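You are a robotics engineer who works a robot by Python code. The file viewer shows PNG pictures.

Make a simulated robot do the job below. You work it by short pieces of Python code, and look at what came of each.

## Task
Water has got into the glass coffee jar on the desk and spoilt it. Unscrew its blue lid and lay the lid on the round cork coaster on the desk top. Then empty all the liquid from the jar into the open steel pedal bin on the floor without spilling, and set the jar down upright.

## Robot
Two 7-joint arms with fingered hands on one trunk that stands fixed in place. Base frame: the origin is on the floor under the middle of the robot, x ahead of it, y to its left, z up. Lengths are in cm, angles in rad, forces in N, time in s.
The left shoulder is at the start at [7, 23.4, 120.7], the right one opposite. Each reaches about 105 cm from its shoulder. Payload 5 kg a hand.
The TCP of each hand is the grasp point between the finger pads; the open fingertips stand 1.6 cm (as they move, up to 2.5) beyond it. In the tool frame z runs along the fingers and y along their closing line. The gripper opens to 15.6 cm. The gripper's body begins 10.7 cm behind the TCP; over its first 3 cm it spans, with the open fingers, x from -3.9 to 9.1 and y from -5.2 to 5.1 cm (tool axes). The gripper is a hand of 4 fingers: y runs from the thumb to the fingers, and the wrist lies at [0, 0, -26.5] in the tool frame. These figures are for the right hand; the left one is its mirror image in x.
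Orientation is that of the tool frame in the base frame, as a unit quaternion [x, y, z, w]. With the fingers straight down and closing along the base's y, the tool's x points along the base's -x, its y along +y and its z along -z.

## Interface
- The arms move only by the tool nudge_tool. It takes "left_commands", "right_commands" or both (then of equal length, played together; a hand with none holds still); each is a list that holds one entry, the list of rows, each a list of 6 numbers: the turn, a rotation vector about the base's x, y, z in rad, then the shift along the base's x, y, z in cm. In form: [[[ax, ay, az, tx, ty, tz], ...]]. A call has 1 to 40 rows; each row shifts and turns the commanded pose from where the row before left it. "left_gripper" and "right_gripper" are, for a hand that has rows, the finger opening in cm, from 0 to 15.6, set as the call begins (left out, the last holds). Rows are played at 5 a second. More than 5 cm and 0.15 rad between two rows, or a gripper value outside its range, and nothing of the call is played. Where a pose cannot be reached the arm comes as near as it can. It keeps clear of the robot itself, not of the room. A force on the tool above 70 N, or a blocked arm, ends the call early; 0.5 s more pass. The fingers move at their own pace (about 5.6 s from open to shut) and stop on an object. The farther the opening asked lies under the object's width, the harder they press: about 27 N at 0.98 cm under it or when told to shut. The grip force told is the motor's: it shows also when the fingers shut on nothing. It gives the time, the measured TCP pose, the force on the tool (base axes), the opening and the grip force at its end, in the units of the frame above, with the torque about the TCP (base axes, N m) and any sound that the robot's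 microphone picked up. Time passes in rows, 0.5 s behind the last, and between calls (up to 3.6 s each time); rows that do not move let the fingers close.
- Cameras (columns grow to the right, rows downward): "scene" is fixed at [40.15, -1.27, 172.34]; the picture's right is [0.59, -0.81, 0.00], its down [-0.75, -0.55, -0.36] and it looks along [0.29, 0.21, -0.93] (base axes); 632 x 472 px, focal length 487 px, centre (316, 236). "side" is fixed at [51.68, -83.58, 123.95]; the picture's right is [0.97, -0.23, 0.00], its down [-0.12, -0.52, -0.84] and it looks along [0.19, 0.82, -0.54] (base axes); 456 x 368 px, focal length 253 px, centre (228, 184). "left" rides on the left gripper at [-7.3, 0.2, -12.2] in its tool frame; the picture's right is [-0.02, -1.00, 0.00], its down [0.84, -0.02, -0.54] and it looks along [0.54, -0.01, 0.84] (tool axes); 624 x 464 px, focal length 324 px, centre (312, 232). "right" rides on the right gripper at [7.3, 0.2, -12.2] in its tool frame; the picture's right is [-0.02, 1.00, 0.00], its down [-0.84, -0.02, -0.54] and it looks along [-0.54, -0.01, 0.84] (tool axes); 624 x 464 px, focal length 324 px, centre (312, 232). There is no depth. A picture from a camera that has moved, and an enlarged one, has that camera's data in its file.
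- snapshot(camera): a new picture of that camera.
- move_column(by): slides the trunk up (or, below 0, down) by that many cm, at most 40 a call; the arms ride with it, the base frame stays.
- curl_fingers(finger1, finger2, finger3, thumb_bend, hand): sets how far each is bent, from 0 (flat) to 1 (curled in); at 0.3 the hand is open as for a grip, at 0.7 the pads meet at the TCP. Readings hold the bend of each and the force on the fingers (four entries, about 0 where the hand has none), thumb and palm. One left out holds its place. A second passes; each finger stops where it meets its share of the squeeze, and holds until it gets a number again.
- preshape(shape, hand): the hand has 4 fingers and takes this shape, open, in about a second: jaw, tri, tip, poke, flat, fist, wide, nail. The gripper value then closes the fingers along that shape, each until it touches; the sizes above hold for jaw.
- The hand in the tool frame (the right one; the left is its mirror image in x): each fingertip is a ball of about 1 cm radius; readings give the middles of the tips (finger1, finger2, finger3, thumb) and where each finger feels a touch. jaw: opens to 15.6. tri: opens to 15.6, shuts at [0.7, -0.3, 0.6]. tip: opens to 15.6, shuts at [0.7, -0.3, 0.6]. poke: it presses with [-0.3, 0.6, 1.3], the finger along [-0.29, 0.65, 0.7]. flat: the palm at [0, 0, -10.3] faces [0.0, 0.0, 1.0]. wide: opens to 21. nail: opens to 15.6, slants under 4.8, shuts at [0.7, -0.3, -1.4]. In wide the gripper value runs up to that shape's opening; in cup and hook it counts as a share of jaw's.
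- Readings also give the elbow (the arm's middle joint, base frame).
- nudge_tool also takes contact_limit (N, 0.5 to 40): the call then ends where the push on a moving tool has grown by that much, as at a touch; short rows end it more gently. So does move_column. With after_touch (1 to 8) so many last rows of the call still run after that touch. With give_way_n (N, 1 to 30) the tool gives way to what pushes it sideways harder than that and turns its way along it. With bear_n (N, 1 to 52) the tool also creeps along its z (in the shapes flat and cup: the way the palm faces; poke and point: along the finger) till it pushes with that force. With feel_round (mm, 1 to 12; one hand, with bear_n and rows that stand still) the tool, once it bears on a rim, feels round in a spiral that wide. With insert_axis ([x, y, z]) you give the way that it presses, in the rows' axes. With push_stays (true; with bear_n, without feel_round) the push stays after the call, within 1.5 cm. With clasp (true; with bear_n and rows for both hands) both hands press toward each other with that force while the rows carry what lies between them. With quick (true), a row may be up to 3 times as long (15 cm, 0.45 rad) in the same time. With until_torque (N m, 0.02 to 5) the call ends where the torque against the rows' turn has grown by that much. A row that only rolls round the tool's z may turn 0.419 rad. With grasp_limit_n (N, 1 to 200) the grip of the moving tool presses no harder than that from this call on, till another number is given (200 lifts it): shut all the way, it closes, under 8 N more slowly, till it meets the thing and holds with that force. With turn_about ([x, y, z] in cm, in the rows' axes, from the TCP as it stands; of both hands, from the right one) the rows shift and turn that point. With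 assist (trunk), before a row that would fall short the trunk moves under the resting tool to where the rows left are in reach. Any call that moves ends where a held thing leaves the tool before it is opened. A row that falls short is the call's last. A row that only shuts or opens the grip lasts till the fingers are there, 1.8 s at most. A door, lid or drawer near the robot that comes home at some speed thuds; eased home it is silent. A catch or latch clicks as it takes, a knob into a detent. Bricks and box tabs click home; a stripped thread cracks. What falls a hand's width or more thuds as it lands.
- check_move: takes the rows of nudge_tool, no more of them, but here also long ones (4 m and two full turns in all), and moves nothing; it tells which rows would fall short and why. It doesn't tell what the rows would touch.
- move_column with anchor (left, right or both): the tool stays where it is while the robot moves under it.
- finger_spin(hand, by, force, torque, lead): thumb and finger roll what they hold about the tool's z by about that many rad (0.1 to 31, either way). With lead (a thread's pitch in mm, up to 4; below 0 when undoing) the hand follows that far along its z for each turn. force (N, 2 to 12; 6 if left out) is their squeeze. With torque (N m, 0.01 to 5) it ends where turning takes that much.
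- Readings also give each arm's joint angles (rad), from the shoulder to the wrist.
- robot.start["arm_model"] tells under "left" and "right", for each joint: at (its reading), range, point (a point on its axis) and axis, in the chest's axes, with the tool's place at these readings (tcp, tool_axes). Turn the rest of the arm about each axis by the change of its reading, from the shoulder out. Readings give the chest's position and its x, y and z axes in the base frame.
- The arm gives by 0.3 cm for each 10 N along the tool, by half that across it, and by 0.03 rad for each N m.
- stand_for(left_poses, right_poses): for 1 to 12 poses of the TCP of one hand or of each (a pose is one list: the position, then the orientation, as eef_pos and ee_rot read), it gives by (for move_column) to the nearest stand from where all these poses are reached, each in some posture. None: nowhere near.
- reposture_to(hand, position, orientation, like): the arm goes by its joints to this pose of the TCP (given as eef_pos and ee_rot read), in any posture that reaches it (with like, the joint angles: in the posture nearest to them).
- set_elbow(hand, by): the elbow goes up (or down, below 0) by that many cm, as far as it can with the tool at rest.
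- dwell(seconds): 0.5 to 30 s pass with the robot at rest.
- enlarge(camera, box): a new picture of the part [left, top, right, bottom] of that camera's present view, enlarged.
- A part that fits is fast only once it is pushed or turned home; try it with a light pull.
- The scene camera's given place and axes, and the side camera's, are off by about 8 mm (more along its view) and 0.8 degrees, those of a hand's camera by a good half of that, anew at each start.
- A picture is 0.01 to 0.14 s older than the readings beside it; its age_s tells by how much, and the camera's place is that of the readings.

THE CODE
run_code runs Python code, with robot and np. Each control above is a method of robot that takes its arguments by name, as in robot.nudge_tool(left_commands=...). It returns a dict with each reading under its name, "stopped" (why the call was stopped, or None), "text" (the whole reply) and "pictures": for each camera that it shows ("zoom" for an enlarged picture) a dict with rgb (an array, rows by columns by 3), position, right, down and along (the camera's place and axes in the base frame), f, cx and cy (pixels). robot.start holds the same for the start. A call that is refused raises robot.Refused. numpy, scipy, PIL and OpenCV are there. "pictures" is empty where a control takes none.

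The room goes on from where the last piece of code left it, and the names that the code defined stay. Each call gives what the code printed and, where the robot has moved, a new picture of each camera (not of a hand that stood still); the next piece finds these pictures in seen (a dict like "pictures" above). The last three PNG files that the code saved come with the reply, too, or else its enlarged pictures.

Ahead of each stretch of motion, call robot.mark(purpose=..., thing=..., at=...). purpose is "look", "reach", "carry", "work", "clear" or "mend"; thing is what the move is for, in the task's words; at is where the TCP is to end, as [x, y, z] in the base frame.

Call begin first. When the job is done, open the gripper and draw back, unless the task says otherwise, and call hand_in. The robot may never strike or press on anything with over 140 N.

Request:
begin()

```text
The code runs in /workdir/runs/start0.
time_s: 0.0
left_eef_pos: [56.38, 47.93, 116.86]
left_ee_rot: [0.0, 1.0, 0.0, 0.001]
left_wrist_force: [0.2, -0.3, 0.1]
left_wrist_torque: [0.0, -0.02, 0.02]
left_grip_width: 15.59
left_grasp_force: 0.1
left_shape: jaw
left_bend: [0.3, 0.3, 0.3, 0.3]
left_finger forces: [0.0, 0.0, 0.0, 0.0, 0.1, 0.0]
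left_fingertips: [[-2.26, 8.77, 0.53], [2.26, 8.76, 0.61], [2.21, -8.8, 0.65], [-2.22, -8.73, 0.68]]
left_joint angles: [1.908, 1.292, -1.464, 1.408, -1.545, 2.011, -1.443]
left_elbow: [19.06, 56.27, 125.21]
right_eef_pos: [73.97, -15.56, 114.07]
right_ee_rot: [0.001, 1.0, -0.001, 0.0]
right_wrist_force: [0.0, 0.4, -0.4]
right_wrist_torque: [-0.01, 0.0, -0.01]
right_grip_width: 15.6
right_grasp_force: 0.1
right_shape: jaw
right_bend: [0.3, 0.3, 0.3, 0.3]
right_finger forces: [0.1, 0.0, 0.0, 0.0, 0.1, 0.1]
right_fingertips: [[2.26, 8.64, 0.63], [-2.18, 8.64, 0.51], [-2.15, -8.68, 0.61], [2.23, -8.69, 0.56]]
right_joint angles: [1.593, 0.447, -1.126, 1.264, 1.445, -2.011, -0.778]
right_elbow: [40.11, -35.86, 122.99]
trunk travel left (down, up): [-59.3, 34.7]
chest position: [-0.06, 0.1, 120.79]
chest axes: [[1.0, 0.0, -0.0002], [0.0, 1.0, -0.0001], [0.0002, 0.0001, 1.0]]
at 0 s; pictures: scene, right, left, side
```

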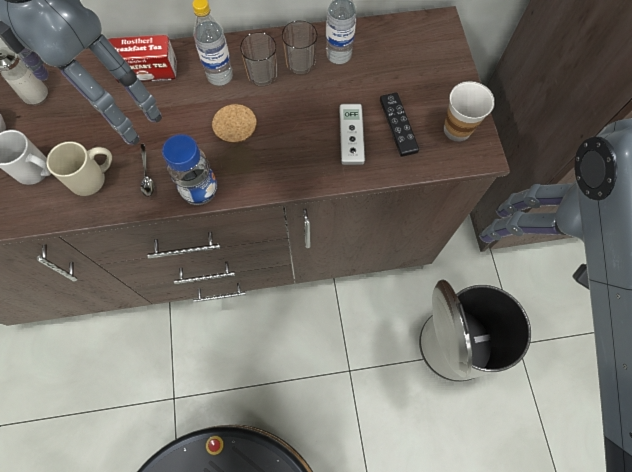

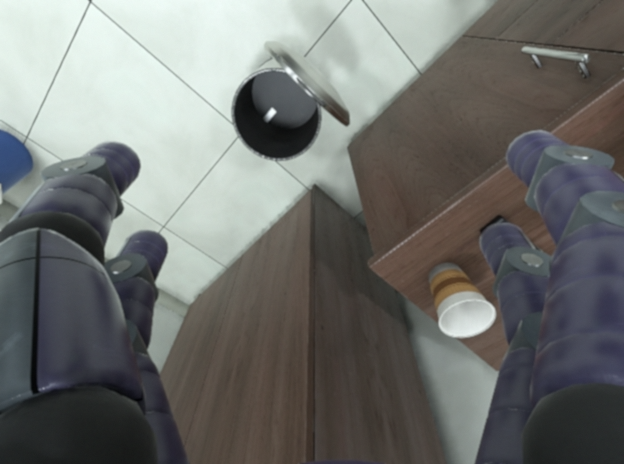

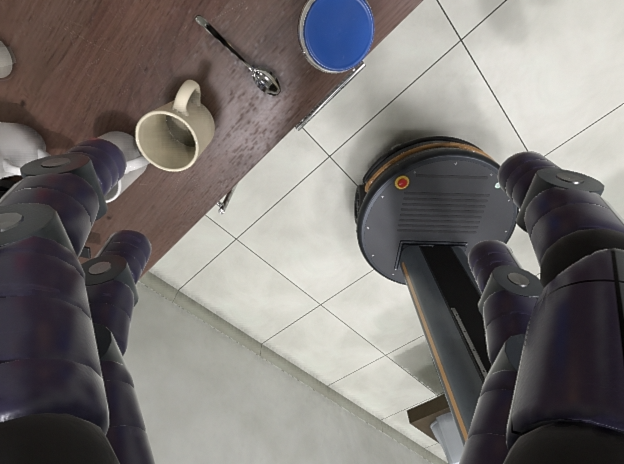

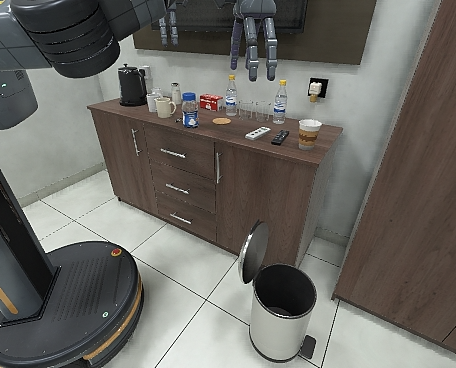

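```python
import pprint
s=robot.start
print(s.keys())
pprint.pprint(s['arm_model'])
for k,p in s['pictures'].items():
    print(k,{a:b for a,b in p.items() if a!='rgb'})
from PIL import Image
def save(p,n): Image.fromarray(np.asarray(p['rgb']).astype('uint8')).save(n)
Z={}
def zoom(cam,box,name):
    r=robot.enlarge(camera=cam,box=box)
    p=r['pictures']['zoom']; Z[name]=p; save(p,name+'.png'); print(name,{a:b for a,b in p.items() if a!='rgb'},p['rgb'].shape); return p
zoom('scene',[130,90,270,220],'s1')
zoom('side',[165,80,245,140],'d1')
zoom('left',[270,0,410,100],'l1')
```

```text
dict_keys(['stopped', 'text', 'time_s', 'left_eef_pos', 'left_ee_rot', 'left_wrist_force', 'left_wrist_torque', 'left_grip_width', 'left_grasp_force', 'left_shape', 'left_bend', 'left_finger forces', 'left_fingertips', 'left_joint angles', 'left_elbow', 'right_eef_pos', 'right_ee_rot', 'right_wrist_force', 'right_wrist_torque', 'right_grip_width', 'right_grasp_force', 'right_shape', 'right_bend', 'right_finger forces', 'right_fingertips', 'right_joint angles', 'right_elbow', 'trunk travel left (down, up)', 'chest position', 'chest axes', 'pictures', 'arm_model'])
{'left': {'at': [1.90834, 1.29172, -1.4652, 1.409, -1.54531, 2.00992, -1.44269],
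          'axis': [[0.0, -1.0, -0.0001],
                   [-0.3313, -0.0001, 0.9435],
                   [-0.2599, -0.9613, -0.0914],
                   [0.425, -0.0289, -0.9047],
                   [-0.8976, 0.1156, -0.4254],
                   [0.1276, 0.9918, 0.0002],
                   [-0.0003, -0.0001, 1.0]],
          'point': [[6.98, 15.68, 0.01],
                    [6.98, 23.34, 0.01],
                    [9.72, 33.47, 0.98],
                    [18.96, 56.22, 4.59],
                    [31.48, 57.92, 10.42],
                    [56.41, 47.87, 22.64],
                    [56.41, 47.87, 17.14]],
          'range': [[-1.15192, 2.96706],
                    [-0.40143, 2.56563],
                    [-2.56563, 2.56563],
                    [0.03491, 2.51327],
                    [-2.86234, 2.86234],
                    [-2.00713, 2.00713],
                    [-3.00197, 3.00197]],
          'slides': [False, False, False, False, False, False, False],
          'tcp': [56.42, 47.87, -3.82],
          'tool_axes': [[-1.0, -0.0002, -0.0003],
                        [-0.0002, 1.0, 0.0001],
                        [0.0003, 0.0001, -1.0]]},
 'right': {'at': [1.59349,
                  0.44663,
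                  -1.12539,
                  1.26309,
                  1.44461,
                  -2.0101,
                  -0.77789],
           'axis': [[0.0, -1.0, -0.0001],
                    [0.0229, 0.0001, -0.9997],
                    [0.9017, -0.4319, 0.0206],
                    [-0.2067, -0.3888, 0.8978],
                    [0.635, 0.6449, 0.4254],
                    [0.7124, -0.7018, 0.0004],
                    [0.0004, -0.0001, -1.0]],
           'point': [[6.98, -15.72, 0.01],
                     [6.98, -23.38, 0.01],
                     [16.48, -27.93, 0.22],
                     [39.91, -35.88, 2.17],
                     [50.94, -29.32, 7.55],
                     [74.02, -15.55, 19.78],
                     [74.02, -15.55, 14.28]],
           'range': [[-1.15192, 2.96706],
                     [-0.40143, 2.56563],
                     [-2.56563, 2.56563],
                     [0.03491, 2.51327],
                     [-2.86234, 2.86234],
                     [-2.00713, 2.00713],
                     [-3.00197, 3.00197]],
           'slides': [False, False, False, False, False, False, False],
           'tcp': [74.03, -15.55, -6.68],
           'tool_axes': [[-1.0, 0.0, -0.0004],
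                         [0.0, 1.0, -0.0001],
                         [0.0004, -0.0001, -1.0]]}}
scene {'position': array([ 40.15,  -1.27, 172.34]), 'right': array([ 0.5931, -0.8051,  0.    ]), 'down': array([-0.752 , -0.5539, -0.3572]), 'along': array([ 0.2876,  0.2119, -0.934 ]), 'f': 487.0, 'cx': 316.0, 'cy': 236.0, 'age_s': 0.098}
right {'position': array([ 66.82, -15.46, 126.12]), 'right': array([2.250e-02, 9.997e-01, 7.000e-04]), 'down': array([ 0.8381, -0.0193,  0.5451]), 'along': array([ 0.5451, -0.0118, -0.8383]), 'f': 324.5, 'cx': 312.0, 'cy': 232.0, 'age_s': 0.091}
left {'position': array([ 63.73,  48.08, 128.81]), 'right': array([ 2.520e-02, -9.997e-01, -2.000e-04]), 'down': array([-0.8384, -0.0213,  0.5446]), 'along': array([-0.5445, -0.0135, -0.8387]), 'f': 324.5, 'cx': 312.0, 'cy': 232.0, 'age_s': 0.1}
side {'position': array([ 51.68, -83.58, 123.95]), 'right': array([ 0.973 , -0.2307,  0.    ]), 'down': array([-0.1237, -0.5217, -0.8441]), 'along': array([ 0.1947,  0.8214, -0.5361]), 'f': 253.3, 'cx': 228.0, 'cy': 184.0, 'age_s': 0.116}
s1 {'position': array([ 40.15,  -1.27, 172.34]), 'right': array([ 0.5931, -0.8051,  0.    ]), 'down': array([-0.752 , -0.5539, -0.3572]), 'along': array([ 0.2876,  0.2119, -0.934 ]), 'f': 1768.3, 'cx': 737.2, 'cy': 530.1, 'age_s': 0.098} (472, 632, 3)
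d1 {'position': array([ 51.68, -83.58, 123.95]), 'right': array([ 0.973 , -0.2307,  0.    ]), 'down': array([-0.1237, -0.5217, -0.8441]), 'along': array([ 0.1947,  0.8214, -0.5361]), 'f': 1444.1, 'cx': 359.1, 'cy': 605.8, 'age_s': 0.116} (368, 456, 3)
l1 {'position': array([ 63.73,  48.08, 128.81]), 'right': array([ 2.520e-02, -9.997e-01, -2.000e-04]), 'down': array([-0.8384, -0.0213,  0.5446]), 'along': array([-0.5445, -0.0135, -0.8387]), 'f': 1446.3, 'cx': 187.2, 'cy': 1034.1, 'age_s': 0.1} (464, 624, 3)
at 0 s; pictures: s1.png, d1.png, l1.png
```

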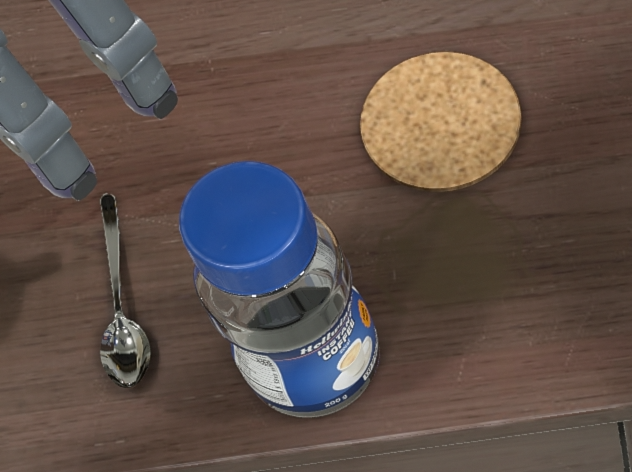

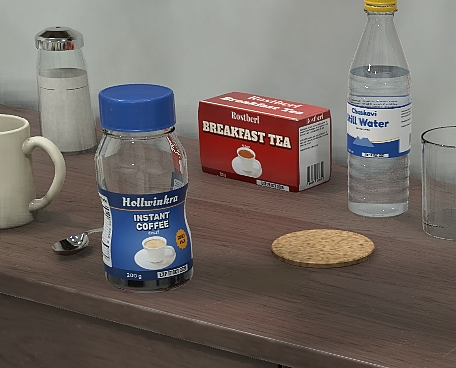

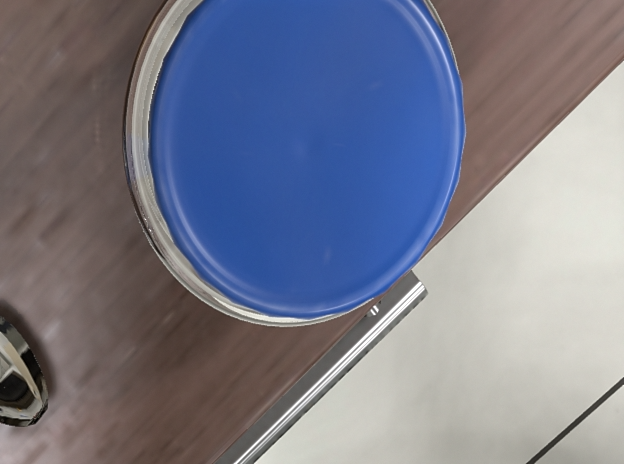

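```python
P=robot.start['pictures']
def ray(p,u,v):
    d=p['along']+p['right']*(u-p['cx'])/p['f']+p['down']*(v-p['cy'])/p['f']
    return np.array(p['position'],float), d/np.linalg.norm(d)
def tri(*obs):
    A=np.zeros((3,3));b=np.zeros(3);R=[]
    for p,u,v in obs:
        o,d=ray(p,u,v);M=np.eye(3)-np.outer(d,d);A+=M;b+=M@o;R.append((o,M))
    x=np.linalg.solve(A,b)
    return x.round(2),[round(float(np.linalg.norm(M@(x-o))),2) for o,M in R]
def atz(p,u,v,z):
    o,d=ray(p,u,v);return (o+d*(z-o[2])/d[2]).round(2)
def proj(p,X):
    d=np.array(X,float)-p['position'];w=d@p['along']
    return np.stack([p['cx']+p['f']*(d@p['right'])/w,p['cy']+p['f']*(d@p['down'])/w],-1)
print('lid top',tri((Z['s1'],243,214),(Z['d1'],135,93),(Z['l1'],303,147)))
print('lid top',tri((Z['s1'],243,214),(Z['d1'],135,93)))
print('lid top',tri((Z['s1'],243,214),(Z['l1'],303,147)))
print('lid top',tri((Z['d1'],135,93),(Z['l1'],303,147)))
print('coaster',tri((Z['s1'],441,120),(Z['d1'],323,246)))
print('spoon',tri((Z['s1'],125,352),(Z['d1'],70,243),(P['left'],266,81)))
zoom('scene',[400,260,560,390],'s2')
zoom('side',[215,210,345,368],'d2')
zoom('right',[210,30,370,170],'r2')
```

```text
lid top (array([62.8 , 46.03, 94.82]), [0.4, 0.33, 0.3])
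lid top (array([62.84, 46.65, 94.48]), [0.23, 0.23])
lid top (array([62.82, 45.86, 95.73]), [0.12, 0.12])
lid top (array([62.73, 45.75, 94.62]), [0.18, 0.18])
coaster (array([80.17, 51.35, 78.07]), [0.14, 0.14])
spoon (array([56.33, 54.73, 79.3 ]), [0.54, 0.42, 0.45])
s2 {'position': array([ 40.15,  -1.27, 172.34]), 'right': array([ 0.5931, -0.8051,  0.    ]), 'down': array([-0.752 , -0.5539, -0.3572]), 'along': array([ 0.2876,  0.2119, -0.934 ]), 'f': 1768.3, 'cx': -279.4, 'cy': -87.1, 'age_s': 0.098} (472, 632, 3)
d2 {'position': array([ 51.68, -83.58, 123.95]), 'right': array([ 0.973 , -0.2307,  0.    ]), 'down': array([-0.1237, -0.5217, -0.8441]), 'along': array([ 0.1947,  0.8214, -0.5361]), 'f': 590.1, 'cx': 106.9, 'cy': -60.6, 'age_s': 0.116} (368, 456, 3)
r2 {'position': array([ 66.82, -15.46, 126.12]), 'right': array([2.250e-02, 9.997e-01, 7.000e-04]), 'down': array([ 0.8381, -0.0193,  0.5451]), 'along': array([ 0.5451, -0.0118, -0.8383]), 'f': 1075.5, 'cx': 384.9, 'cy': 669.5, 'age_s': 0.091} (464, 624, 3)
at 0 s; pictures: s2.png, d2.png, r2.png
```

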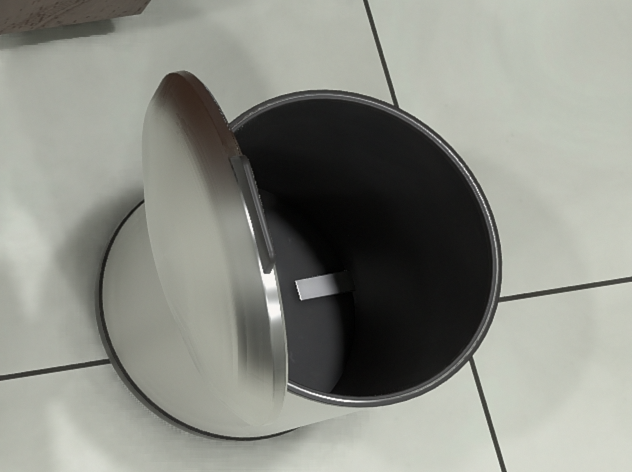

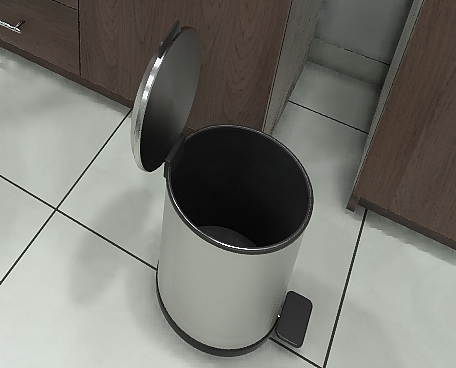

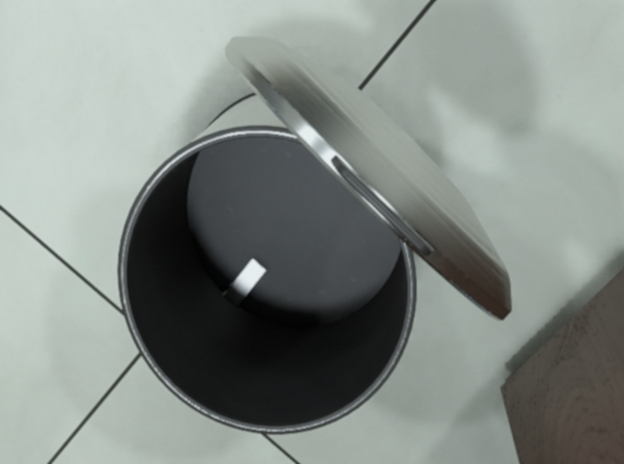

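```python
from scipy.optimize import least_squares
from scipy.spatial.transform import Rotation as Rot
def fitcirc(obs,x0,fixz=None):
    def res(x):
        r=[]
        z=x[2] if fixz is None else fixz
        for p,pts in obs:
            for u,v in pts:
                o,d=ray(p,u,v);q=o+d*(z-o[2])/d[2]
                r.append(np.hypot(q[0]-x[0],q[1]-x[1])-x[3])
        return r
    o=least_squares(res,x0);return o.x.round(2),np.round(o.fun,2)
print(fitcirc([(Z['s2'],[(320,90),(400,107),(470,170),(501,270),(470,360),(360,407),(290,392),(240,114)]),
 (Z['d2'],[(225,124),(270,136),(314,200),(290,244),(245,254),(195,233),(166,180),(190,134)]),
 (Z['r2'],[(250,126),(170,157),(118,260),(145,362),(275,433),(370,394),(417,285)])],[65,-25,35,12]))
# base circle
print(fitcirc([(Z['s2'],[(96,300),(108,240),(140,203),(112,360),(170,418),(240,440)]),
 (Z['d2'],[(157,290),(175,333),(230,357),(262,346)])],[65,-25,1,12]))
print('lid top tab', tri((Z['s2'],258,212),(Z['d2'],168,38),(Z['r2'],380,207)))
print('tab ends', tri((Z['s2'],270,270),(Z['d2'],160,50),(Z['r2'],335,157)),tri((Z['s2'],238,155),(Z['d2'],178,22),(Z['r2'],430,253)))
# desk corners
print('desk front right',tri((P['scene'],509,172),(P['side'],319,164),(P['right'],369,264)))
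for uv in [(0,240),(283,203),(509,172),(456,6)]: print(uv,atz(P['scene'],*uv,77.6))
for uv in [(421,0),(150,272)]: print(uv,atz(P['left'],*uv,77.6))
print('wardrobe corner',tri((P['scene'],481,251),(P['side'],333,299),(P['right'],314,185)))
for uv in [(314,185),(190,305)]: print(uv,atz(P['right'],*uv,0))
print(atz(P['side'],456,347,0))
zoom('side',[172,90,210,132],'d3')
zoom('scene',[150,128,230,210],'s3')
zoom('side',[110,50,345,175],'d4')
```

```text
(array([ 89.6 , -25.74,  31.82,  12.73]), array([ 0.18,  0.43,  0.25, -0.  , -0.15, -0.52, -0.51,  0.05,  0.13,
       -0.18, -0.22, -0.06,  0.25,  0.39,  0.35,  0.21,  0.  ,  0.07,
        0.09,  0.08, -0.22, -0.46, -0.18]))
(array([-1.9807507e+05,  1.2983800e+03,  1.4116000e+02,  1.9812730e+05]), array([-0.14,  0.88,  1.77, -0.83, -1.06, -0.66,  0.95,  0.8 , -0.4 ,
       -1.31]))
lid top tab (array([ 78.34, -15.77,  59.41]), [0.5, 0.44, 0.19])
tab ends (array([ 75.79, -18.27,  59.48]), [0.3, 0.06, 0.25]) (array([ 80.86, -12.85,  59.76]), [0.35, 0.26, 0.23])
desk front right (array([107.21,  -5.09,  76.52]), [0.13, 0.29, 0.36])
(0, 240) [29.69 72.52 77.6 ]
(283, 203) [71.22 30.39 77.6 ]
(509, 172) [106.52  -4.94  77.6 ]
(456, 6) [140.83  28.69  77.6 ]
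(421, 0) [66.37 34.15 77.6 ]
(150, 272) [19.89 80.14 77.6 ]
wardrobe corner (array([126.75, -15.82,  -3.49]), [0.05, 0.04, 0.06])
(314, 185) [125.1  -15.85  -0.  ]
(190, 305) [194.57 -84.51   0.  ]
[165.48 -51.65   0.  ]
d3 {'position': array([ 51.68, -83.58, 123.95]), 'right': array([ 0.973 , -0.2307,  0.    ]), 'down': array([-0.1237, -0.5217, -0.8441]), 'along': array([ 0.1947,  0.8214, -0.5361]), 'f': 2219.8, 'cx': 552.2, 'cy': 823.6, 'age_s': 0.116} (368, 456, 3)
s3 {'position': array([ 40.15,  -1.27, 172.34]), 'right': array([ 0.5931, -0.8051,  0.    ]), 'down': array([-0.752 , -0.5539, -0.3572]), 'along': array([ 0.2876,  0.2119, -0.934 ]), 'f': 2803.4, 'cx': 1041.3, 'cy': 621.7, 'age_s': 0.098} (472, 632, 3)
d4 {'position': array([ 51.68, -83.58, 123.95]), 'right': array([ 0.973 , -0.2307,  0.    ]), 'down': array([-0.1237, -0.5217, -0.8441]), 'along': array([ 0.1947,  0.8214, -0.5361]), 'f': 491.6, 'cx': 229.0, 'cy': 322.7, 'age_s': 0.116} (368, 456, 3)
at 0 s; pictures: d3.png, s3.png, d4.png
```

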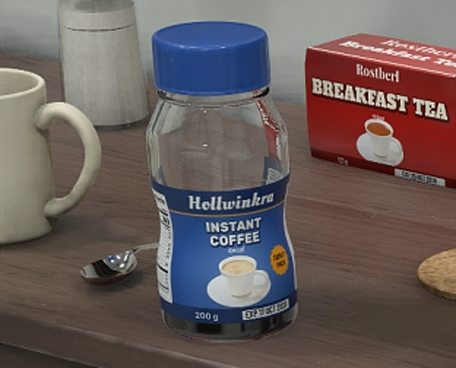

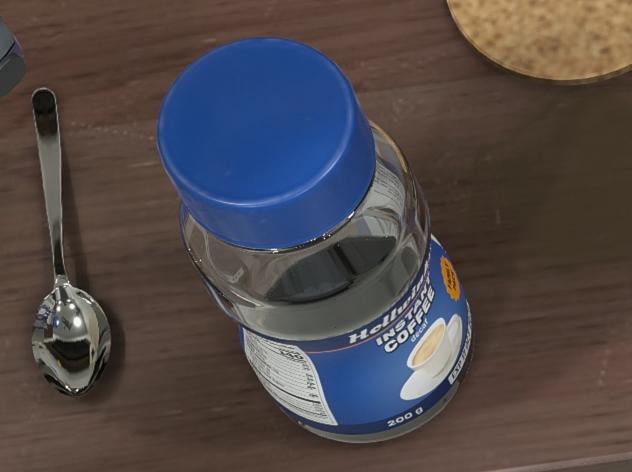

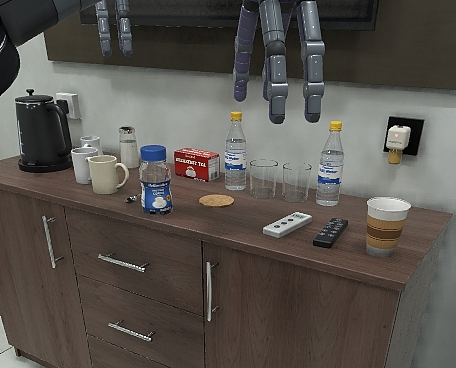

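```python
zoom('side',[215,0,305,90],'d5')
zoom('scene',[465,150,615,290],'s5')
zoom('scene',[20,10,190,150],'s6')
for h in ['left','right']:
    R=Rot.from_quat(s[h+'_ee_rot']);print(h,(R.apply(s[h+'_fingertips'])+s[h+'_eef_pos']).round(2))
TR=Rot.from_quat(s['right_ee_rot']).apply(s['right_fingertips'])+s['right_eef_pos']
TL=Rot.from_quat(s['left_ee_rot']).apply(s['left_fingertips'])+s['left_eef_pos']
print(proj(Z['d5'],TR),proj(Z['s5'],TR),proj(Z['s6'],TL))
```

```text
d5 {'position': array([ 51.68, -83.58, 123.95]), 'right': array([ 0.973 , -0.2307,  0.    ]), 'down': array([-0.1237, -0.5217, -0.8441]), 'along': array([ 0.1947,  0.8214, -0.5361]), 'f': 1035.9, 'cx': 97.2, 'cy': 752.4, 'age_s': 0.116} (368, 456, 3)
s5 {'position': array([ 40.15,  -1.27, 172.34]), 'right': array([ 0.5931, -0.8051,  0.    ]), 'down': array([-0.752 , -0.5539, -0.3572]), 'along': array([ 0.2876,  0.2119, -0.934 ]), 'f': 1642.0, 'cx': -433.4, 'cy': 289.9, 'age_s': 0.098} (472, 632, 3)
s6 {'position': array([ 40.15,  -1.27, 172.34]), 'right': array([ 0.5931, -0.8051,  0.    ]), 'down': array([-0.752 , -0.5539, -0.3572]), 'along': array([ 0.2876,  0.2119, -0.934 ]), 'f': 1642.0, 'cx': 1027.4, 'cy': 761.9, 'age_s': 0.098} (472, 632, 3)
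left [[ 58.64  56.7  116.33]
 [ 54.12  56.69 116.25]
 [ 54.17  39.13 116.21]
 [ 58.6   39.2  116.18]]
right [[ 71.73  -6.92 113.42]
 [ 76.17  -6.93 113.54]
 [ 76.1  -24.25 113.48]
 [ 71.72 -24.25 113.53]]
[[123.19533706 272.59097067]
 [183.98632137 268.65286904]
 [273.76898882 311.8701506 ]
 [200.62335005 314.10697927]] [[174.05106311 301.04135528]
 [230.68490705 214.3030334 ]
 [648.27233536 472.31452152]
 [600.07190255 567.31252957]] [[188.8056925  151.0099511 ]
 [110.03921062 222.30989467]
 [416.03281456 436.88891497]
 [491.74087242 360.06125769]]
at 0 s; pictures: d5.png, s5.png, s6.png
```

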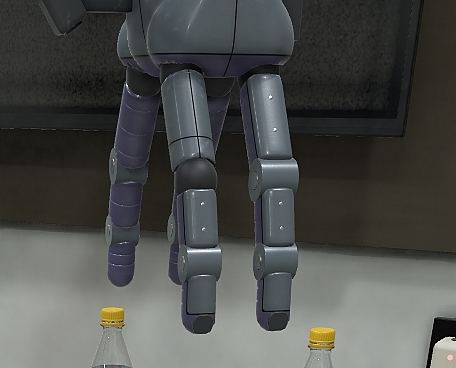

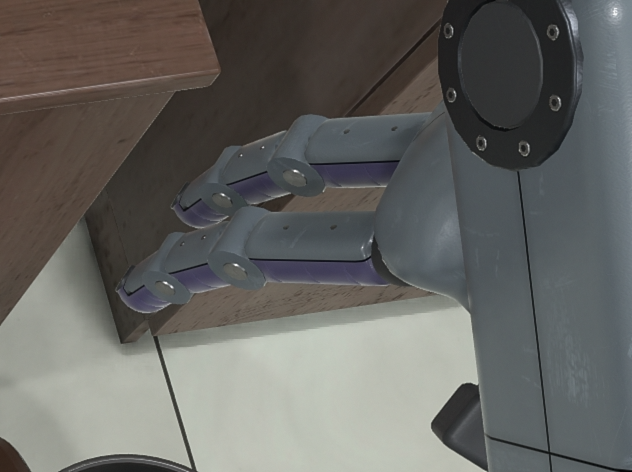

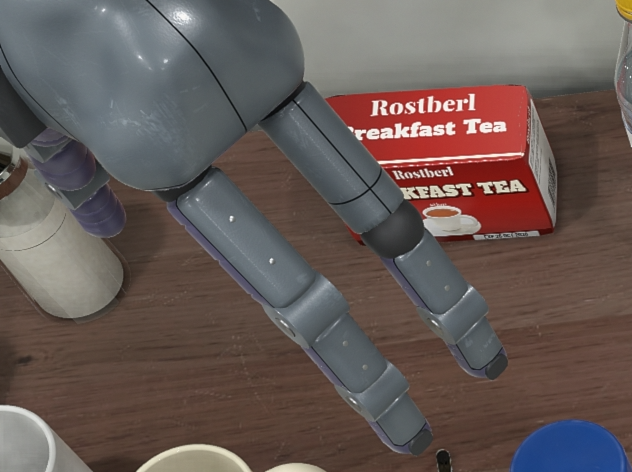

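```python
for c,pts in {'scene':[(350,371),(174,398),(522,343)],'left':[(461,39),(237,238),(321,304),(330,156)],'side':[(207,299),(142,262),(278,345)],'right':[(90,1),(160,227),(357,-3),(237,137)]}.items():
    for uv in pts: print(c,uv,atz(P[c],*uv,0))
zoom('scene',[150,300,380,472],'s7')
zoom('side',[90,215,260,352],'d7')
zoom('left',[200,20,520,330],'l7')
```

```text
scene (350, 371) [60.26 -0.91  0.  ]
scene (174, 398) [17.97 41.68  0.  ]
scene (522, 343) [103.68 -43.88  -0.  ]
left (461, 39) [59.93 -2.87  0.  ]
left (237, 238) [-24.23  81.84   0.  ]
left (321, 304) [-67.23  39.83   0.  ]
left (330, 156) [17.51 39.55  0.  ]
side (207, 299) [59.48 -2.19  0.  ]
side (142, 262) [24.63 31.5   0.  ]
side (278, 345) [ 87.29 -32.24   0.  ]
right (90, 1) [ 59.94 -85.57   0.  ]
right (160, 227) [144.49 -86.9    0.  ]
right (357, -3) [60.81 -1.06  0.  ]
right (237, 137) [104.04 -45.43   0.  ]
s7 {'position': array([ 40.15,  -1.27, 172.34]), 'right': array([ 0.5931, -0.8051,  0.    ]), 'down': array([-0.752 , -0.5539, -0.3572]), 'along': array([ 0.2876,  0.2119, -0.934 ]), 'f': 1336.5, 'cx': 456.0, 'cy': -175.6, 'age_s': 0.098} (472, 632, 3)
d7 {'position': array([ 51.68, -83.58, 123.95]), 'right': array([ 0.973 , -0.2307,  0.    ]), 'down': array([-0.1237, -0.5217, -0.8441]), 'along': array([ 0.1947,  0.8214, -0.5361]), 'f': 679.6, 'cx': 370.2, 'cy': -82.9, 'age_s': 0.116} (368, 456, 3)
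l7 {'position': array([ 63.73,  48.08, 128.81]), 'right': array([ 2.520e-02, -9.997e-01, -2.000e-04]), 'down': array([-0.8384, -0.0213,  0.5446]), 'along': array([-0.5445, -0.0135, -0.8387]), 'f': 485.7, 'cx': 240.2, 'cy': 317.3, 'age_s': 0.1} (464, 624, 3)
at 0 s; pictures: s7.png, d7.png, l7.png
```

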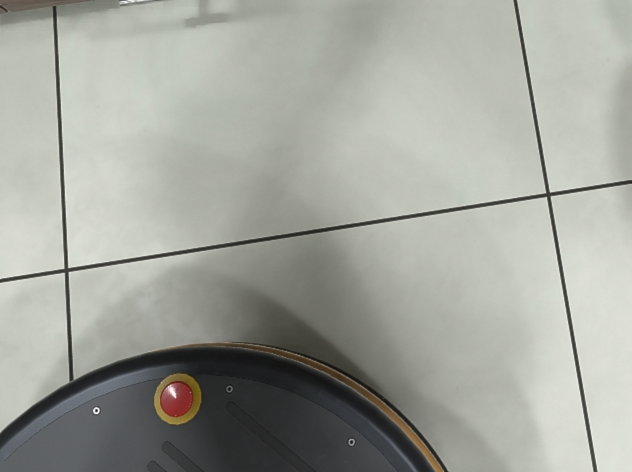

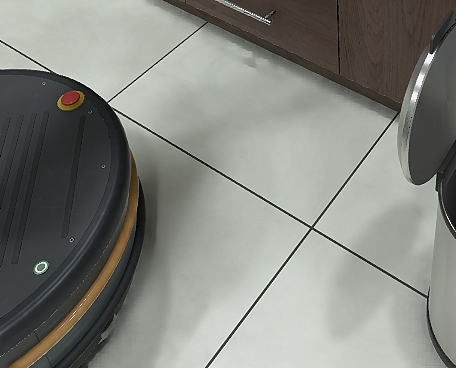

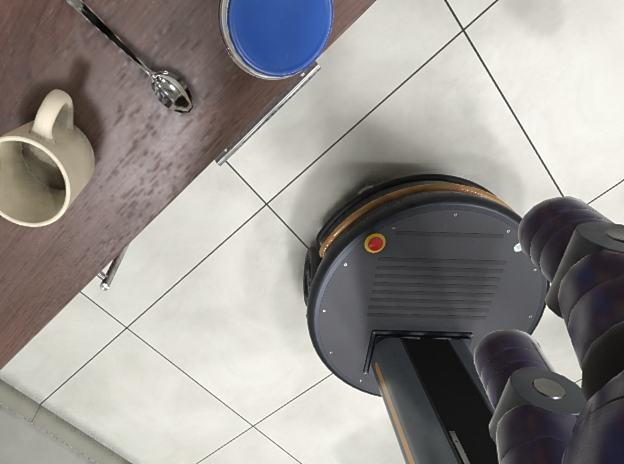

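```python
cams=['scene','side','left','right']
def corr(p,c):
    R=Rot.from_rotvec(c[:3]);q=dict(p)
    for k in ['right','down','along']: q[k]=R.apply(p[k])
    q['position']=p['position']+c[3:];return q
camof={'s':'scene','d':'side','l':'left','r':'right'}
def pic(n): return (P[n],n) if n in P else (Z[n],camof[n[0]])
known=[('d5',121,274,TR[0]),('d5',272,315,TR[2]),('d5',198,317,TR[3]),('s5',140,288,TR[0]),('s5',197,203,TR[1]),
 ('s6',102,214,TL[1]),('s6',406,430,TL[2]),('s6',483,354,TL[3])]
# tile grid: index (i,j)
grid=[('s7',548.5,194.5,0,0),('s7',66.5,270,1,0),('d7',312,228,0,0),('l7',463.5,30,0,0),('l7',267,204,1,0),('l7',127,328,2,0),('l7',253,425.5,2,-1),('right',90,1,-1,-1),('right',160,227,-2,0)]
free={'lid':[('s1',243,214),('d1',135,93),('l1',303,147)],
 'coaster':[('s1',441,120),('d1',323,246)],
 'estop':[('s7',176,399),('d7',70,98),('l7',376,243)],
 'desk':[('s5',220,72),('side',319,164),('right',369,264)],
 'tab':[('s2',258,212),('d2',168,38),('r2',380,207)],
 'strip':[('s2',297,290),('r2',260,263)],
 'spoon':[('s3',72,396),('l7',187,109)],
 }
names=list(free)
X0=[tri(*[(pic(n)[0],u,v) for n,u,v in free[k]])[0] for k in names]
def res(x,verbose=False):
    C={c:x[6*i:6*i+6] for i,c in enumerate(cams)};g=x[24:28];pts=x[28:].reshape(-1,3);r=[]
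    def e(n,u,v,X,sg):
        p,c=pic(n);k=P[c]['f']/p['f'];d=(proj(corr(p,C[c]),X)-[u,v])*k
        if verbose: print(n,u,v,d.round(2))
        r.extend(d/sg)
    for n,u,v,X in known: e(n,u,v,X,1.0)
    for n,u,v,i,j in grid:
        X=np.array([g[0],g[1],0])+g[3]*(i*np.array([-np.sin(g[2]),np.cos(g[2]),0])+j*np.array([np.cos(g[2]),np.sin(g[2]),0]));e(n,u,v,X,0.5 if n!='right' else 1.2)
    for k,X in zip(names,pts):
        for n,u,v in free[k]: e(n,u,v,X,0.7 if k in('lid','coaster','estop') else 1.3)
    for c in cams:
        f=1 if c in('scene','side') else .55
        r.extend(C[c][:3]/(0.011*f));r.extend(C[c][3:]/(0.7*f))
    return np.array(r)
o=least_squares(res,np.r_[np.zeros(24),60,-2,.785,60,np.ravel(X0)])
res(o.x,True)
C={c:o.x[6*i:6*i+6] for i,c in enumerate(cams)}
for c in cams: print(c,C[c].round(4))
print(o.x[24:28]);
cov=np.linalg.inv(o.jac.T@o.jac);sd=np.sqrt(np.diag(cov))
for k,X,S in zip(names,o.x[28:].reshape(-1,3),sd[28:].reshape(-1,3)):print(k,X.round(2),S.round(2))
def cp(n): p,c=pic(n);return corr(p,C[c])
```

```text
d5 121 274 [-0.04 -0.06]
d5 272 315 [-0.15 -0.09]
d5 198 317 [ 0.02 -0.12]
s5 140 288 [0.82 0.04]
s5 197 203 [0.56 0.03]
s6 102 214 [0.23 0.55]
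s6 406 430 [-0.12 -0.46]
s6 483 354 [-0.81 -0.39]
s7 548.5 194.5 [-0.03  0.22]
s7 66.5 270 [ 0.06 -0.11]
d7 312 228 [-0.08 -0.05]
l7 463.5 30 [ 0.05 -0.19]
l7 267 204 [-0.16 -0.01]
l7 127 328 [-0.08 -0.11]
l7 253 425.5 [0.19 0.11]
right 90 1 [-1.06 -0.45]
right 160 227 [ 1.73 -0.27]
s1 243 214 [-0.23  0.07]
d1 135 93 [0.19 0.07]
l1 303 147 [ 0.06 -0.05]
s1 441 120 [ 0.02 -0.03]
d1 323 246 [-0.08  0.03]
s7 176 399 [ 0.27 -0.21]
d7 70 98 [0.12 0.17]
l7 376 243 [-0.18  0.52]
s5 220 72 [-1.19  0.92]
side 319 164 [-0.55  0.33]
right 369 264 [-0.54  1.65]
s2 258 212 [-0.64  0.17]
d2 168 38 [ 0.84 -0.4 ]
r2 380 207 [-0.37 -0.05]
s2 297 290 [-0.21 -0.37]
r2 260 263 [-0.43 -0.16]
s3 72 396 [ 0.36 -0.09]
l7 187 109 [-0.15  0.2 ]
scene [-6.000e-03  1.900e-03 -9.000e-04 -1.441e-01 -7.693e-01  9.798e-01]
side [-0.0024 -0.0051 -0.0006  0.1208  0.2403  0.126 ]
left [0.0025 0.     0.0008 0.0889 0.0734 0.2251]
right [-0.0068  0.0024 -0.0019  0.264  -0.4839  0.4625]
[59.81657439 -2.66774222  0.78247374 60.1471044 ]
lid [62.99 45.86 94.46] [0.19 0.22 0.32]
coaster [80.17 50.14 78.39] [0.33 0.4  0.57]
estop [18.28 16.26 26.71] [0.37 0.3  0.46]
desk [106.7   -6.34  77.59] [0.5  0.3  0.62]
tab [ 78.23 -16.97  60.74] [0.32 0.29 0.65]
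strip [ 92.58 -30.77   6.86] [1.73 1.07 6.38]
spoon [54.9  53.27 78.29] [0.25 0.32 0.71]
at 0 s; pictures: none, as the robot has not moved
```

```python
J=np.array([62.99,45.86])
def onplane(p,u,v,c):
    o,d=ray(p,u,v);n=np.r_[c-o[:2],0];n/=np.linalg.norm(n)
    q=o+d*((np.r_[c,0]-o)@n)/(d@n);t=np.array([n[1],-n[0],0])
    return round(float((q-np.r_[c,0])@t),2),round(float(q[2]),2)
p=cp('d3')
for uv in [(152,38),(267,36),(155,83),(271,81),(146,135),(287,130),(149,175),(289,165),(158,230),(285,215),(157,275),(294,265),(162,315),(298,308)]: print(uv,onplane(p,*uv,J))
print('bottom',fitcirc([(cp('d3'),[(166,324),(190,338),(230,343),(270,336),(294,321)]),(cp('s3'),[(300,428),(350,443),(400,436),(450,404),(472,365)])],[63,46,78,4]))
print('coaster',fitcirc([(cp('s1'),[(360,122),(441,52),(521,115),(441,188),(385,72),(497,70),(385,168),(500,164)]),(cp('d1'),[(271,247),(323,229),(375,246),(323,264)])],[80,50,78,4]))
print('lid',fitcirc([(cp('s3'),[(158,125),(185,68),(255,38),(325,60),(353,120),(320,180),(250,202),(185,180)]),(cp('d3'),[(152,38),(210,21),(267,36),(210,52)]),(cp('l1'),[(152,140),(190,260),(290,315),(400,275),(464,130),(440,30)])],[63,46,94,3.5]))
print('bin',fitcirc([(cp('s2'),[(320,90),(400,107),(470,170),(501,270),(470,360),(360,407),(290,392),(240,114)]),
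 (cp('d2'),[(225,124),(270,136),(314,200),(290,244),(245,254),(195,233),(166,180),(190,134)]),
 (cp('r2'),[(250,126),(170,157),(118,260),(145,362),(275,433),(370,394),(417,285)])],[85,-25,35,12]))
for uv in [(0,240),(283,205),(505,173),(456,6)]: print(uv,atz(cp('scene'),*uv,77.8))
for uv in [(421,0),(150,272)]: print(uv,atz(cp('left'),*uv,77.8))
print('bottle',tri((cp('scene'),200,3),(cp('d4'),236,113)),'tea',atz(cp('scene'),172,80,77.8),atz(cp('scene'),125,83,77.8),'mug',tri((cp('scene'),67,159),(cp('d4'),102,159),(cp('left'),167,141)))
print('bin lid sides',tri((cp('s2'),172,73),(cp('r2'),507,315)),tri((cp('s2'),272,425),(cp('r2'),228,45)))
```

```text
(152, 38) (-3.17, 94.45)
(267, 36) (3.2, 94.38)
(155, 83) (-3.22, 92.0)
(271, 81) (3.27, 91.91)
(146, 135) (-3.99, 89.13)
(287, 130) (4.01, 89.14)
(149, 175) (-4.03, 86.85)
(289, 165) (4.01, 87.13)
(158, 230) (-3.8, 83.64)
(285, 215) (3.6, 84.23)
(157, 275) (-4.1, 80.97)
(294, 265) (3.96, 81.22)
(162, 315) (-4.02, 78.52)
(298, 308) (4.05, 78.58)
bottom (array([62.95, 45.73, 78.11,  3.88]), array([-0.07, -0.14,  0.12, -0.02, -0.04,  0.14,  0.01, -0.04,  0.  ,
        0.03]))
coaster (array([80.23, 50.21, 78.4 ,  5.04]), array([ 0.02, -0.06, -0.01, -0.  ,  0.06, -0.1 , -0.18,  0.04, -0.01,
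        0.13, -0.02,  0.14]))
lid (array([63.04, 45.84, 94.47,  3.19]), array([ 0.01,  0.01, -0.1 , -0.21, -0.12, -0.08, -0.2 , -0.15,  0.03,
        0.45, -0.02,  0.5 , -0.09, -0.06, -0.05,  0.01,  0.05,  0.02]))
bin (array([ 89.1 , -27.02,  34.07,  12.49]), array([-0.08,  0.18,  0.13,  0.12,  0.2 , -0.02, -0.  , -0.09,  0.11,
        0.  , -0.01, -0.04,  0.11,  0.14,  0.04,  0.02, -0.1 , -0.18,
       -0.22, -0.14, -0.14, -0.18,  0.15]))
(0, 240) [29.4  71.47 77.8 ]
(283, 205) [70.73 28.91 77.8 ]
(505, 173) [105.93  -5.77  77.8 ]
(456, 6) [140.97  27.4   77.8 ]
(421, 0) [66.47 34.36 77.8 ]
(150, 272) [19.86 80.37 77.8 ]
bottle (array([88.57, 61.84, 99.37]), [0.08, 0.08]) tea [80.83 70.09 77.8 ] [73.56 78.46 77.8 ] mug (array([50.04, 66.82, 87.28]), [0.06, 0.18, 0.23])
bin lid sides (array([87.4 , -8.38, 49.39]), [0.09, 0.09]) (array([ 70.55, -26.65,  48.29]), [0.24, 0.24])
at 0 s; pictures: none, as the robot has not moved
```

```python
AM=robot.start['arm_model']
def fk(h,q,chest=(-0.06,0.1,120.79)):
    m=AM[h];R=np.eye(3);t=np.zeros(3);pts=[]
    for i in range(7):
        a=np.array(m['axis'][i]);p=np.array(m['point'][i]);pts.append(R@p+t+chest)
        Ri=Rot.from_rotvec(a/np.linalg.norm(a)*(q[i]-m['at'][i])).as_matrix()
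        t=t+R@(p-Ri@p);R=R@Ri
    return R@np.array(m['tcp'])+t+chest, R@np.array(m['tool_axes']).T, np.array(pts)
def ik(h,pos,R,q0,cz=120.79,w=0.02):
    lo,hi=np.array(AM[h]['range']).T;q0=np.clip(q0,lo+1e-3,hi-1e-3)
    def f(q):
        p,M,_=fk(h,q,(-0.06,0.1,cz));return np.r_[(p-pos),30*Rot.from_matrix(M@R.T).as_rotvec(),w*(q-q0)]
    o=least_squares(f,q0,bounds=(lo,hi));return o.x,np.linalg.norm(o.fun[:6])
def sideR(yaw,roll=0,pitch=0):
    z=np.array([np.cos(yaw)*np.cos(pitch),np.sin(yaw)*np.cos(pitch),-np.sin(pitch)]);y=np.array([np.sin(yaw),-np.cos(yaw),0]);x=np.cross(y,z)
    return Rot.from_rotvec(z*roll).as_matrix()@np.c_[x,y,z]
def downR(yaw): return Rot.from_rotvec([0,0,yaw]).as_matrix()@np.diag([-1.,1,-1])
def rows_from(poses,p0,R0):
    out=[];p=np.array(p0,float);R=R0
    for q,M in poses:
        out.append(list(map(float,np.r_[Rot.from_matrix(M@R.T).as_rotvec(),np.array(q)-p])));p=np.array(q,float);R=M
    return out
def slerp(Ra,Rb,t): return Rot.from_rotvec(Rot.from_matrix(Rb@Ra.T).as_rotvec()*t).as_matrix()@Ra
R0=Rot.from_quat(s['right_ee_rot']).as_matrix();p0=np.array(s['right_eef_pos'])
for roll in [0,np.pi]:
    Rg=sideR(np.radians(50),roll);pg=np.array([63,45.85,84.3])
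    print('roll',roll,'rot',Rot.from_matrix(Rg@R0.T).as_rotvec().round(2))
    q=np.array(s['right_joint angles'])
    pre=pg-Rg[:,2]*12
    for t in np.linspace(0,1,21)[1:]:
        q,e=ik('right',p0+(pre-p0)*t,slerp(R0,Rg,t),q)
        if round(t*20)%2==0: print(round(t,2),q.round(2),round(e,2))
    q,e=ik('right',pg,Rg,q);print(q.round(2),round(e,2),fk('right',q)[2][3].round(1))
    r=robot.check_move(right_commands=[rows_from([(pre,Rg),(pg,Rg)],p0,R0)]);print(r['text'])
```

```text
roll 0 rot [ 1.7   0.79 -1.7 ]
0.1 [ 1.5   0.45 -1.05  1.32  1.55 -1.94 -0.52] 0.0
0.2 [ 1.39  0.47 -0.99  1.41  1.63 -1.81 -0.28] 0.0
0.3 [ 1.26  0.5  -0.94  1.53  1.67 -1.63 -0.07] 0.0
0.4 [ 1.11  0.53 -0.91  1.66  1.65 -1.42  0.13] 0.0
0.5 [ 0.96  0.54 -0.91  1.79  1.58 -1.17  0.32] 0.0
0.6 [ 0.8   0.52 -0.94  1.88  1.42 -0.91  0.52] 0.0
0.7 [ 0.61  0.44 -0.97  1.92  1.14 -0.68  0.75] 0.0
0.8 [ 0.35  0.25 -0.94  1.87  0.77 -0.52  0.94] 0.0
0.9 [ 0.08 -0.01 -0.88  1.74  0.49 -0.36  0.98] 0.0
1.0 [-0.12 -0.28 -0.83  1.54  0.38 -0.12  0.92] 0.0
[ 0.59 -0.24 -1.15  1.11  2.04  0.25 -0.03] 0.0 [ 26.6 -12.   93.7]
every row is in reach
right fingertips at the last pose, as now bent (base frame): [[70.1, 40.7, 86.5], [70.1, 40.7, 82.1], [56.8, 51.9, 82.0], [56.8, 51.9, 86.4]]
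roll 3.141592653589793 rot [ 0.68 -1.46  0.68]
0.1 [ 1.49  0.53 -1.1   1.55  1.4  -1.85 -0.68] 0.0
0.2 [ 1.39  0.59 -1.11  1.78  1.3  -1.69 -0.62] 0.0
0.3 [ 1.3   0.61 -1.15  1.94  1.13 -1.52 -0.56] 0.0
0.4 [ 1.21  0.61 -1.23  2.06  0.91 -1.35 -0.49] 0.0
0.5 [ 1.11  0.59 -1.32  2.1   0.63 -1.2  -0.43] 0.0
0.6 [ 1.    0.53 -1.42  2.08  0.31 -1.05 -0.36] 0.0
0.7 [ 0.88  0.46 -1.49  1.98 -0.03 -0.9  -0.28] 0.0
0.8 [ 0.75  0.36 -1.51  1.81 -0.39 -0.73 -0.16] 0.0
0.9 [ 0.63  0.24 -1.48  1.57 -0.85 -0.54  0.08] 0.0
1.0 [ 0.68  0.11 -1.57  1.3  -1.4  -0.53  0.62] 0.0
[ 0.86 -0.24 -1.64  0.75 -1.54 -0.48  1.01] 0.0 [ 32.1 -11.7  98.9]
every row is in reach
right fingertips at the last pose, as now bent (base frame): [[56.8, 51.9, 82.0], [56.8, 51.9, 86.4], [70.1, 40.8, 86.5], [70.1, 40.7, 82.1]]
at 0 s; pictures: scene, side
```

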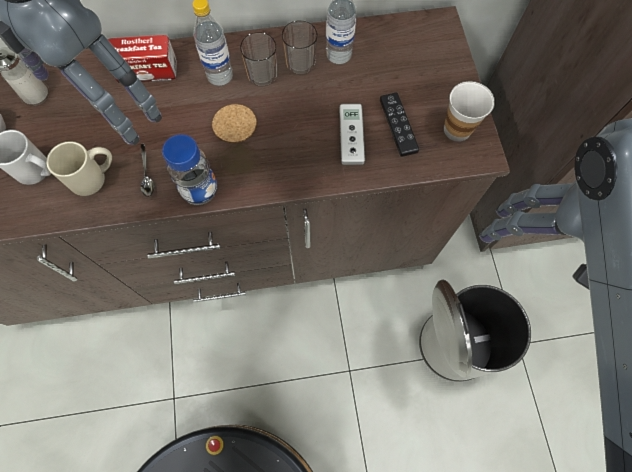

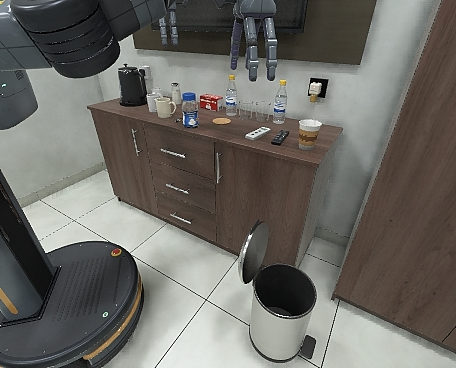

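```python
RL0=Rot.from_quat(s['left_ee_rot']).as_matrix();pl0=np.array(s['left_eef_pos'])
q=np.array(s['left_joint angles'])
for t in np.linspace(0,1,11)[1:]:
    q,e=ik('left',pl0+(np.array([63,45.85,93.6])-pl0)*t,downR(0),q,w=.3)
print(q.round(2),e)
for pre in [-1.0,-1.3,-1.5]:
    poses=[([63,45.85,100],downR(pre)),([63,45.85,93.6],downR(pre))]+[([63,45.85,93.6],downR(pre+.3*k)) for k in range(1,22)]
    print(pre,robot.check_move(left_commands=[rows_from(poses,pl0,RL0)])['text'])
B=np.array([89.1,-27.0])
def pourpose(yaw,phi,z,off=-2.0):
    R=sideR(yaw,-phi);left=np.array([-np.sin(yaw),np.cos(yaw)])
    lat=9.9*np.sin(phi)+2.9*np.cos(phi)
    return np.r_[B+left*(off-lat),z],R
for yaw in [0,10,20]:
    ps=[pourpose(np.radians(yaw),np.radians(a),z) for a,z in [(0,47),(60,47),(90,47),(120,48),(155,50)]]
    print(yaw,robot.stand_for(right_poses=[list(map(float,np.r_[p,Rot.from_matrix(R).as_quat()])) for p,R in ps])['text'])
    for p,R in ps:
        cam=p+R@[9.5,0,-13];print(p.round(1),'wrist',(p-26.5*R[:,2]).round(1),'cam',cam.round(1),'to lid plane',round((cam[:2]-[79,-17.5])@[.707,-.707],1))
```

```text
[ 1.6   1.23 -1.63  1.38 -1.56  1.55 -1.42] 0.00018738630275602186
-1.0 left hand would fall short: row 21, 22, 23 (row 21: joint 3, 7 at its end (1 is at the shoulder); short by 0.2 cm and 0.209 rad; another posture of the arm reaches the last pose; with assist the robot looks for a place from which the rows are in reach)
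left fingertips at the last pose, as now bent (base frame): [[71.6, 48.9, 93.0], [69.2, 52.5, 93.0], [54.5, 42.8, 93.0], [57.0, 39.1, 93.0]]
-1.3 left hand would fall short: row 22, 23 (row 22: joint 3, 7 at its end (1 is at the shoulder); short by 0.2 cm and 0.209 rad; another posture of the arm reaches the last pose; with assist the robot looks for a place from which the rows are in reach)
left fingertips at the last pose, as now bent (base frame): [[72.1, 46.2, 93.0], [70.9, 50.4, 93.0], [54.0, 45.4, 93.0], [55.2, 41.2, 93.0]]
-1.5 left hand would fall short: row 23 (row 23: joint 3, 7 at its end (1 is at the shoulder); short by 0.2 cm and 0.314 rad; another posture of the arm reaches the last pose; with assist the robot looks for a place from which the rows are in reach)
left fingertips at the last pose, as now bent (base frame): [[72.0, 44.4, 93.0], [71.6, 48.8, 93.0], [54.1, 47.2, 93.0], [54.5, 42.8, 93.0]]
0 by: -50.0
[ 89.1 -31.9  47. ] wrist [ 62.6 -31.9  47. ] cam [ 76.1 -31.9  56.5] to lid plane 8.1
[ 89.1 -39.   47. ] wrist [ 62.6 -39.   47. ] cam [ 76.1 -30.8  51.8] to lid plane 7.4
[ 89.1 -38.9  47. ] wrist [ 62.6 -38.9  47. ] cam [ 76.1 -29.4  47. ] to lid plane 6.4
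[ 89.1 -36.1  48. ] wrist [ 62.6 -36.1  48. ] cam [ 76.1 -27.9  43.2] to lid plane 5.3
[ 89.1 -30.6  50. ] wrist [ 62.6 -30.6  50. ] cam [ 76.1 -26.5  41.4] to lid plane 4.3
10 by: -50.0
[ 90.  -31.8  47. ] wrist [ 63.9 -36.4  47. ] cam [ 77.1 -34.1  56.5] to lid plane 10.4
[ 91.2 -38.8  47. ] wrist [ 65.1 -43.4  47. ] cam [ 77.  -33.   51.8] to lid plane 9.5
[ 91.2 -38.7  47. ] wrist [ 65.1 -43.3  47. ] cam [ 76.7 -31.6  47. ] to lid plane 8.4
[ 90.7 -36.   48. ] wrist [ 64.6 -40.6  48. ] cam [ 76.5 -30.1  43.2] to lid plane 7.1
[ 89.7 -30.5  50. ] wrist [ 63.6 -35.1  50. ] cam [ 76.2 -28.8  41.4] to lid plane 6.0
20 by: -50.0
[ 90.8 -31.6  47. ] wrist [ 65.9 -40.7  47. ] cam [ 78.6 -36.1  56.5] to lid plane 12.8
[ 93.2 -38.3  47. ] wrist [ 68.3 -47.4  47. ] cam [ 78.2 -35.   51.8] to lid plane 11.8
[ 93.2 -38.2  47. ] wrist [ 68.3 -47.2  47. ] cam [ 77.7 -33.7  47. ] to lid plane 10.5
[ 92.2 -35.6  48. ] wrist [ 67.3 -44.6  48. ] cam [ 77.2 -32.3  43.2] to lid plane 9.2
[ 90.3 -30.3  50. ] wrist [ 65.4 -39.4  50. ] cam [ 76.7 -31.   41.4] to lid plane 7.9
at 0 s; pictures: scene, side
```

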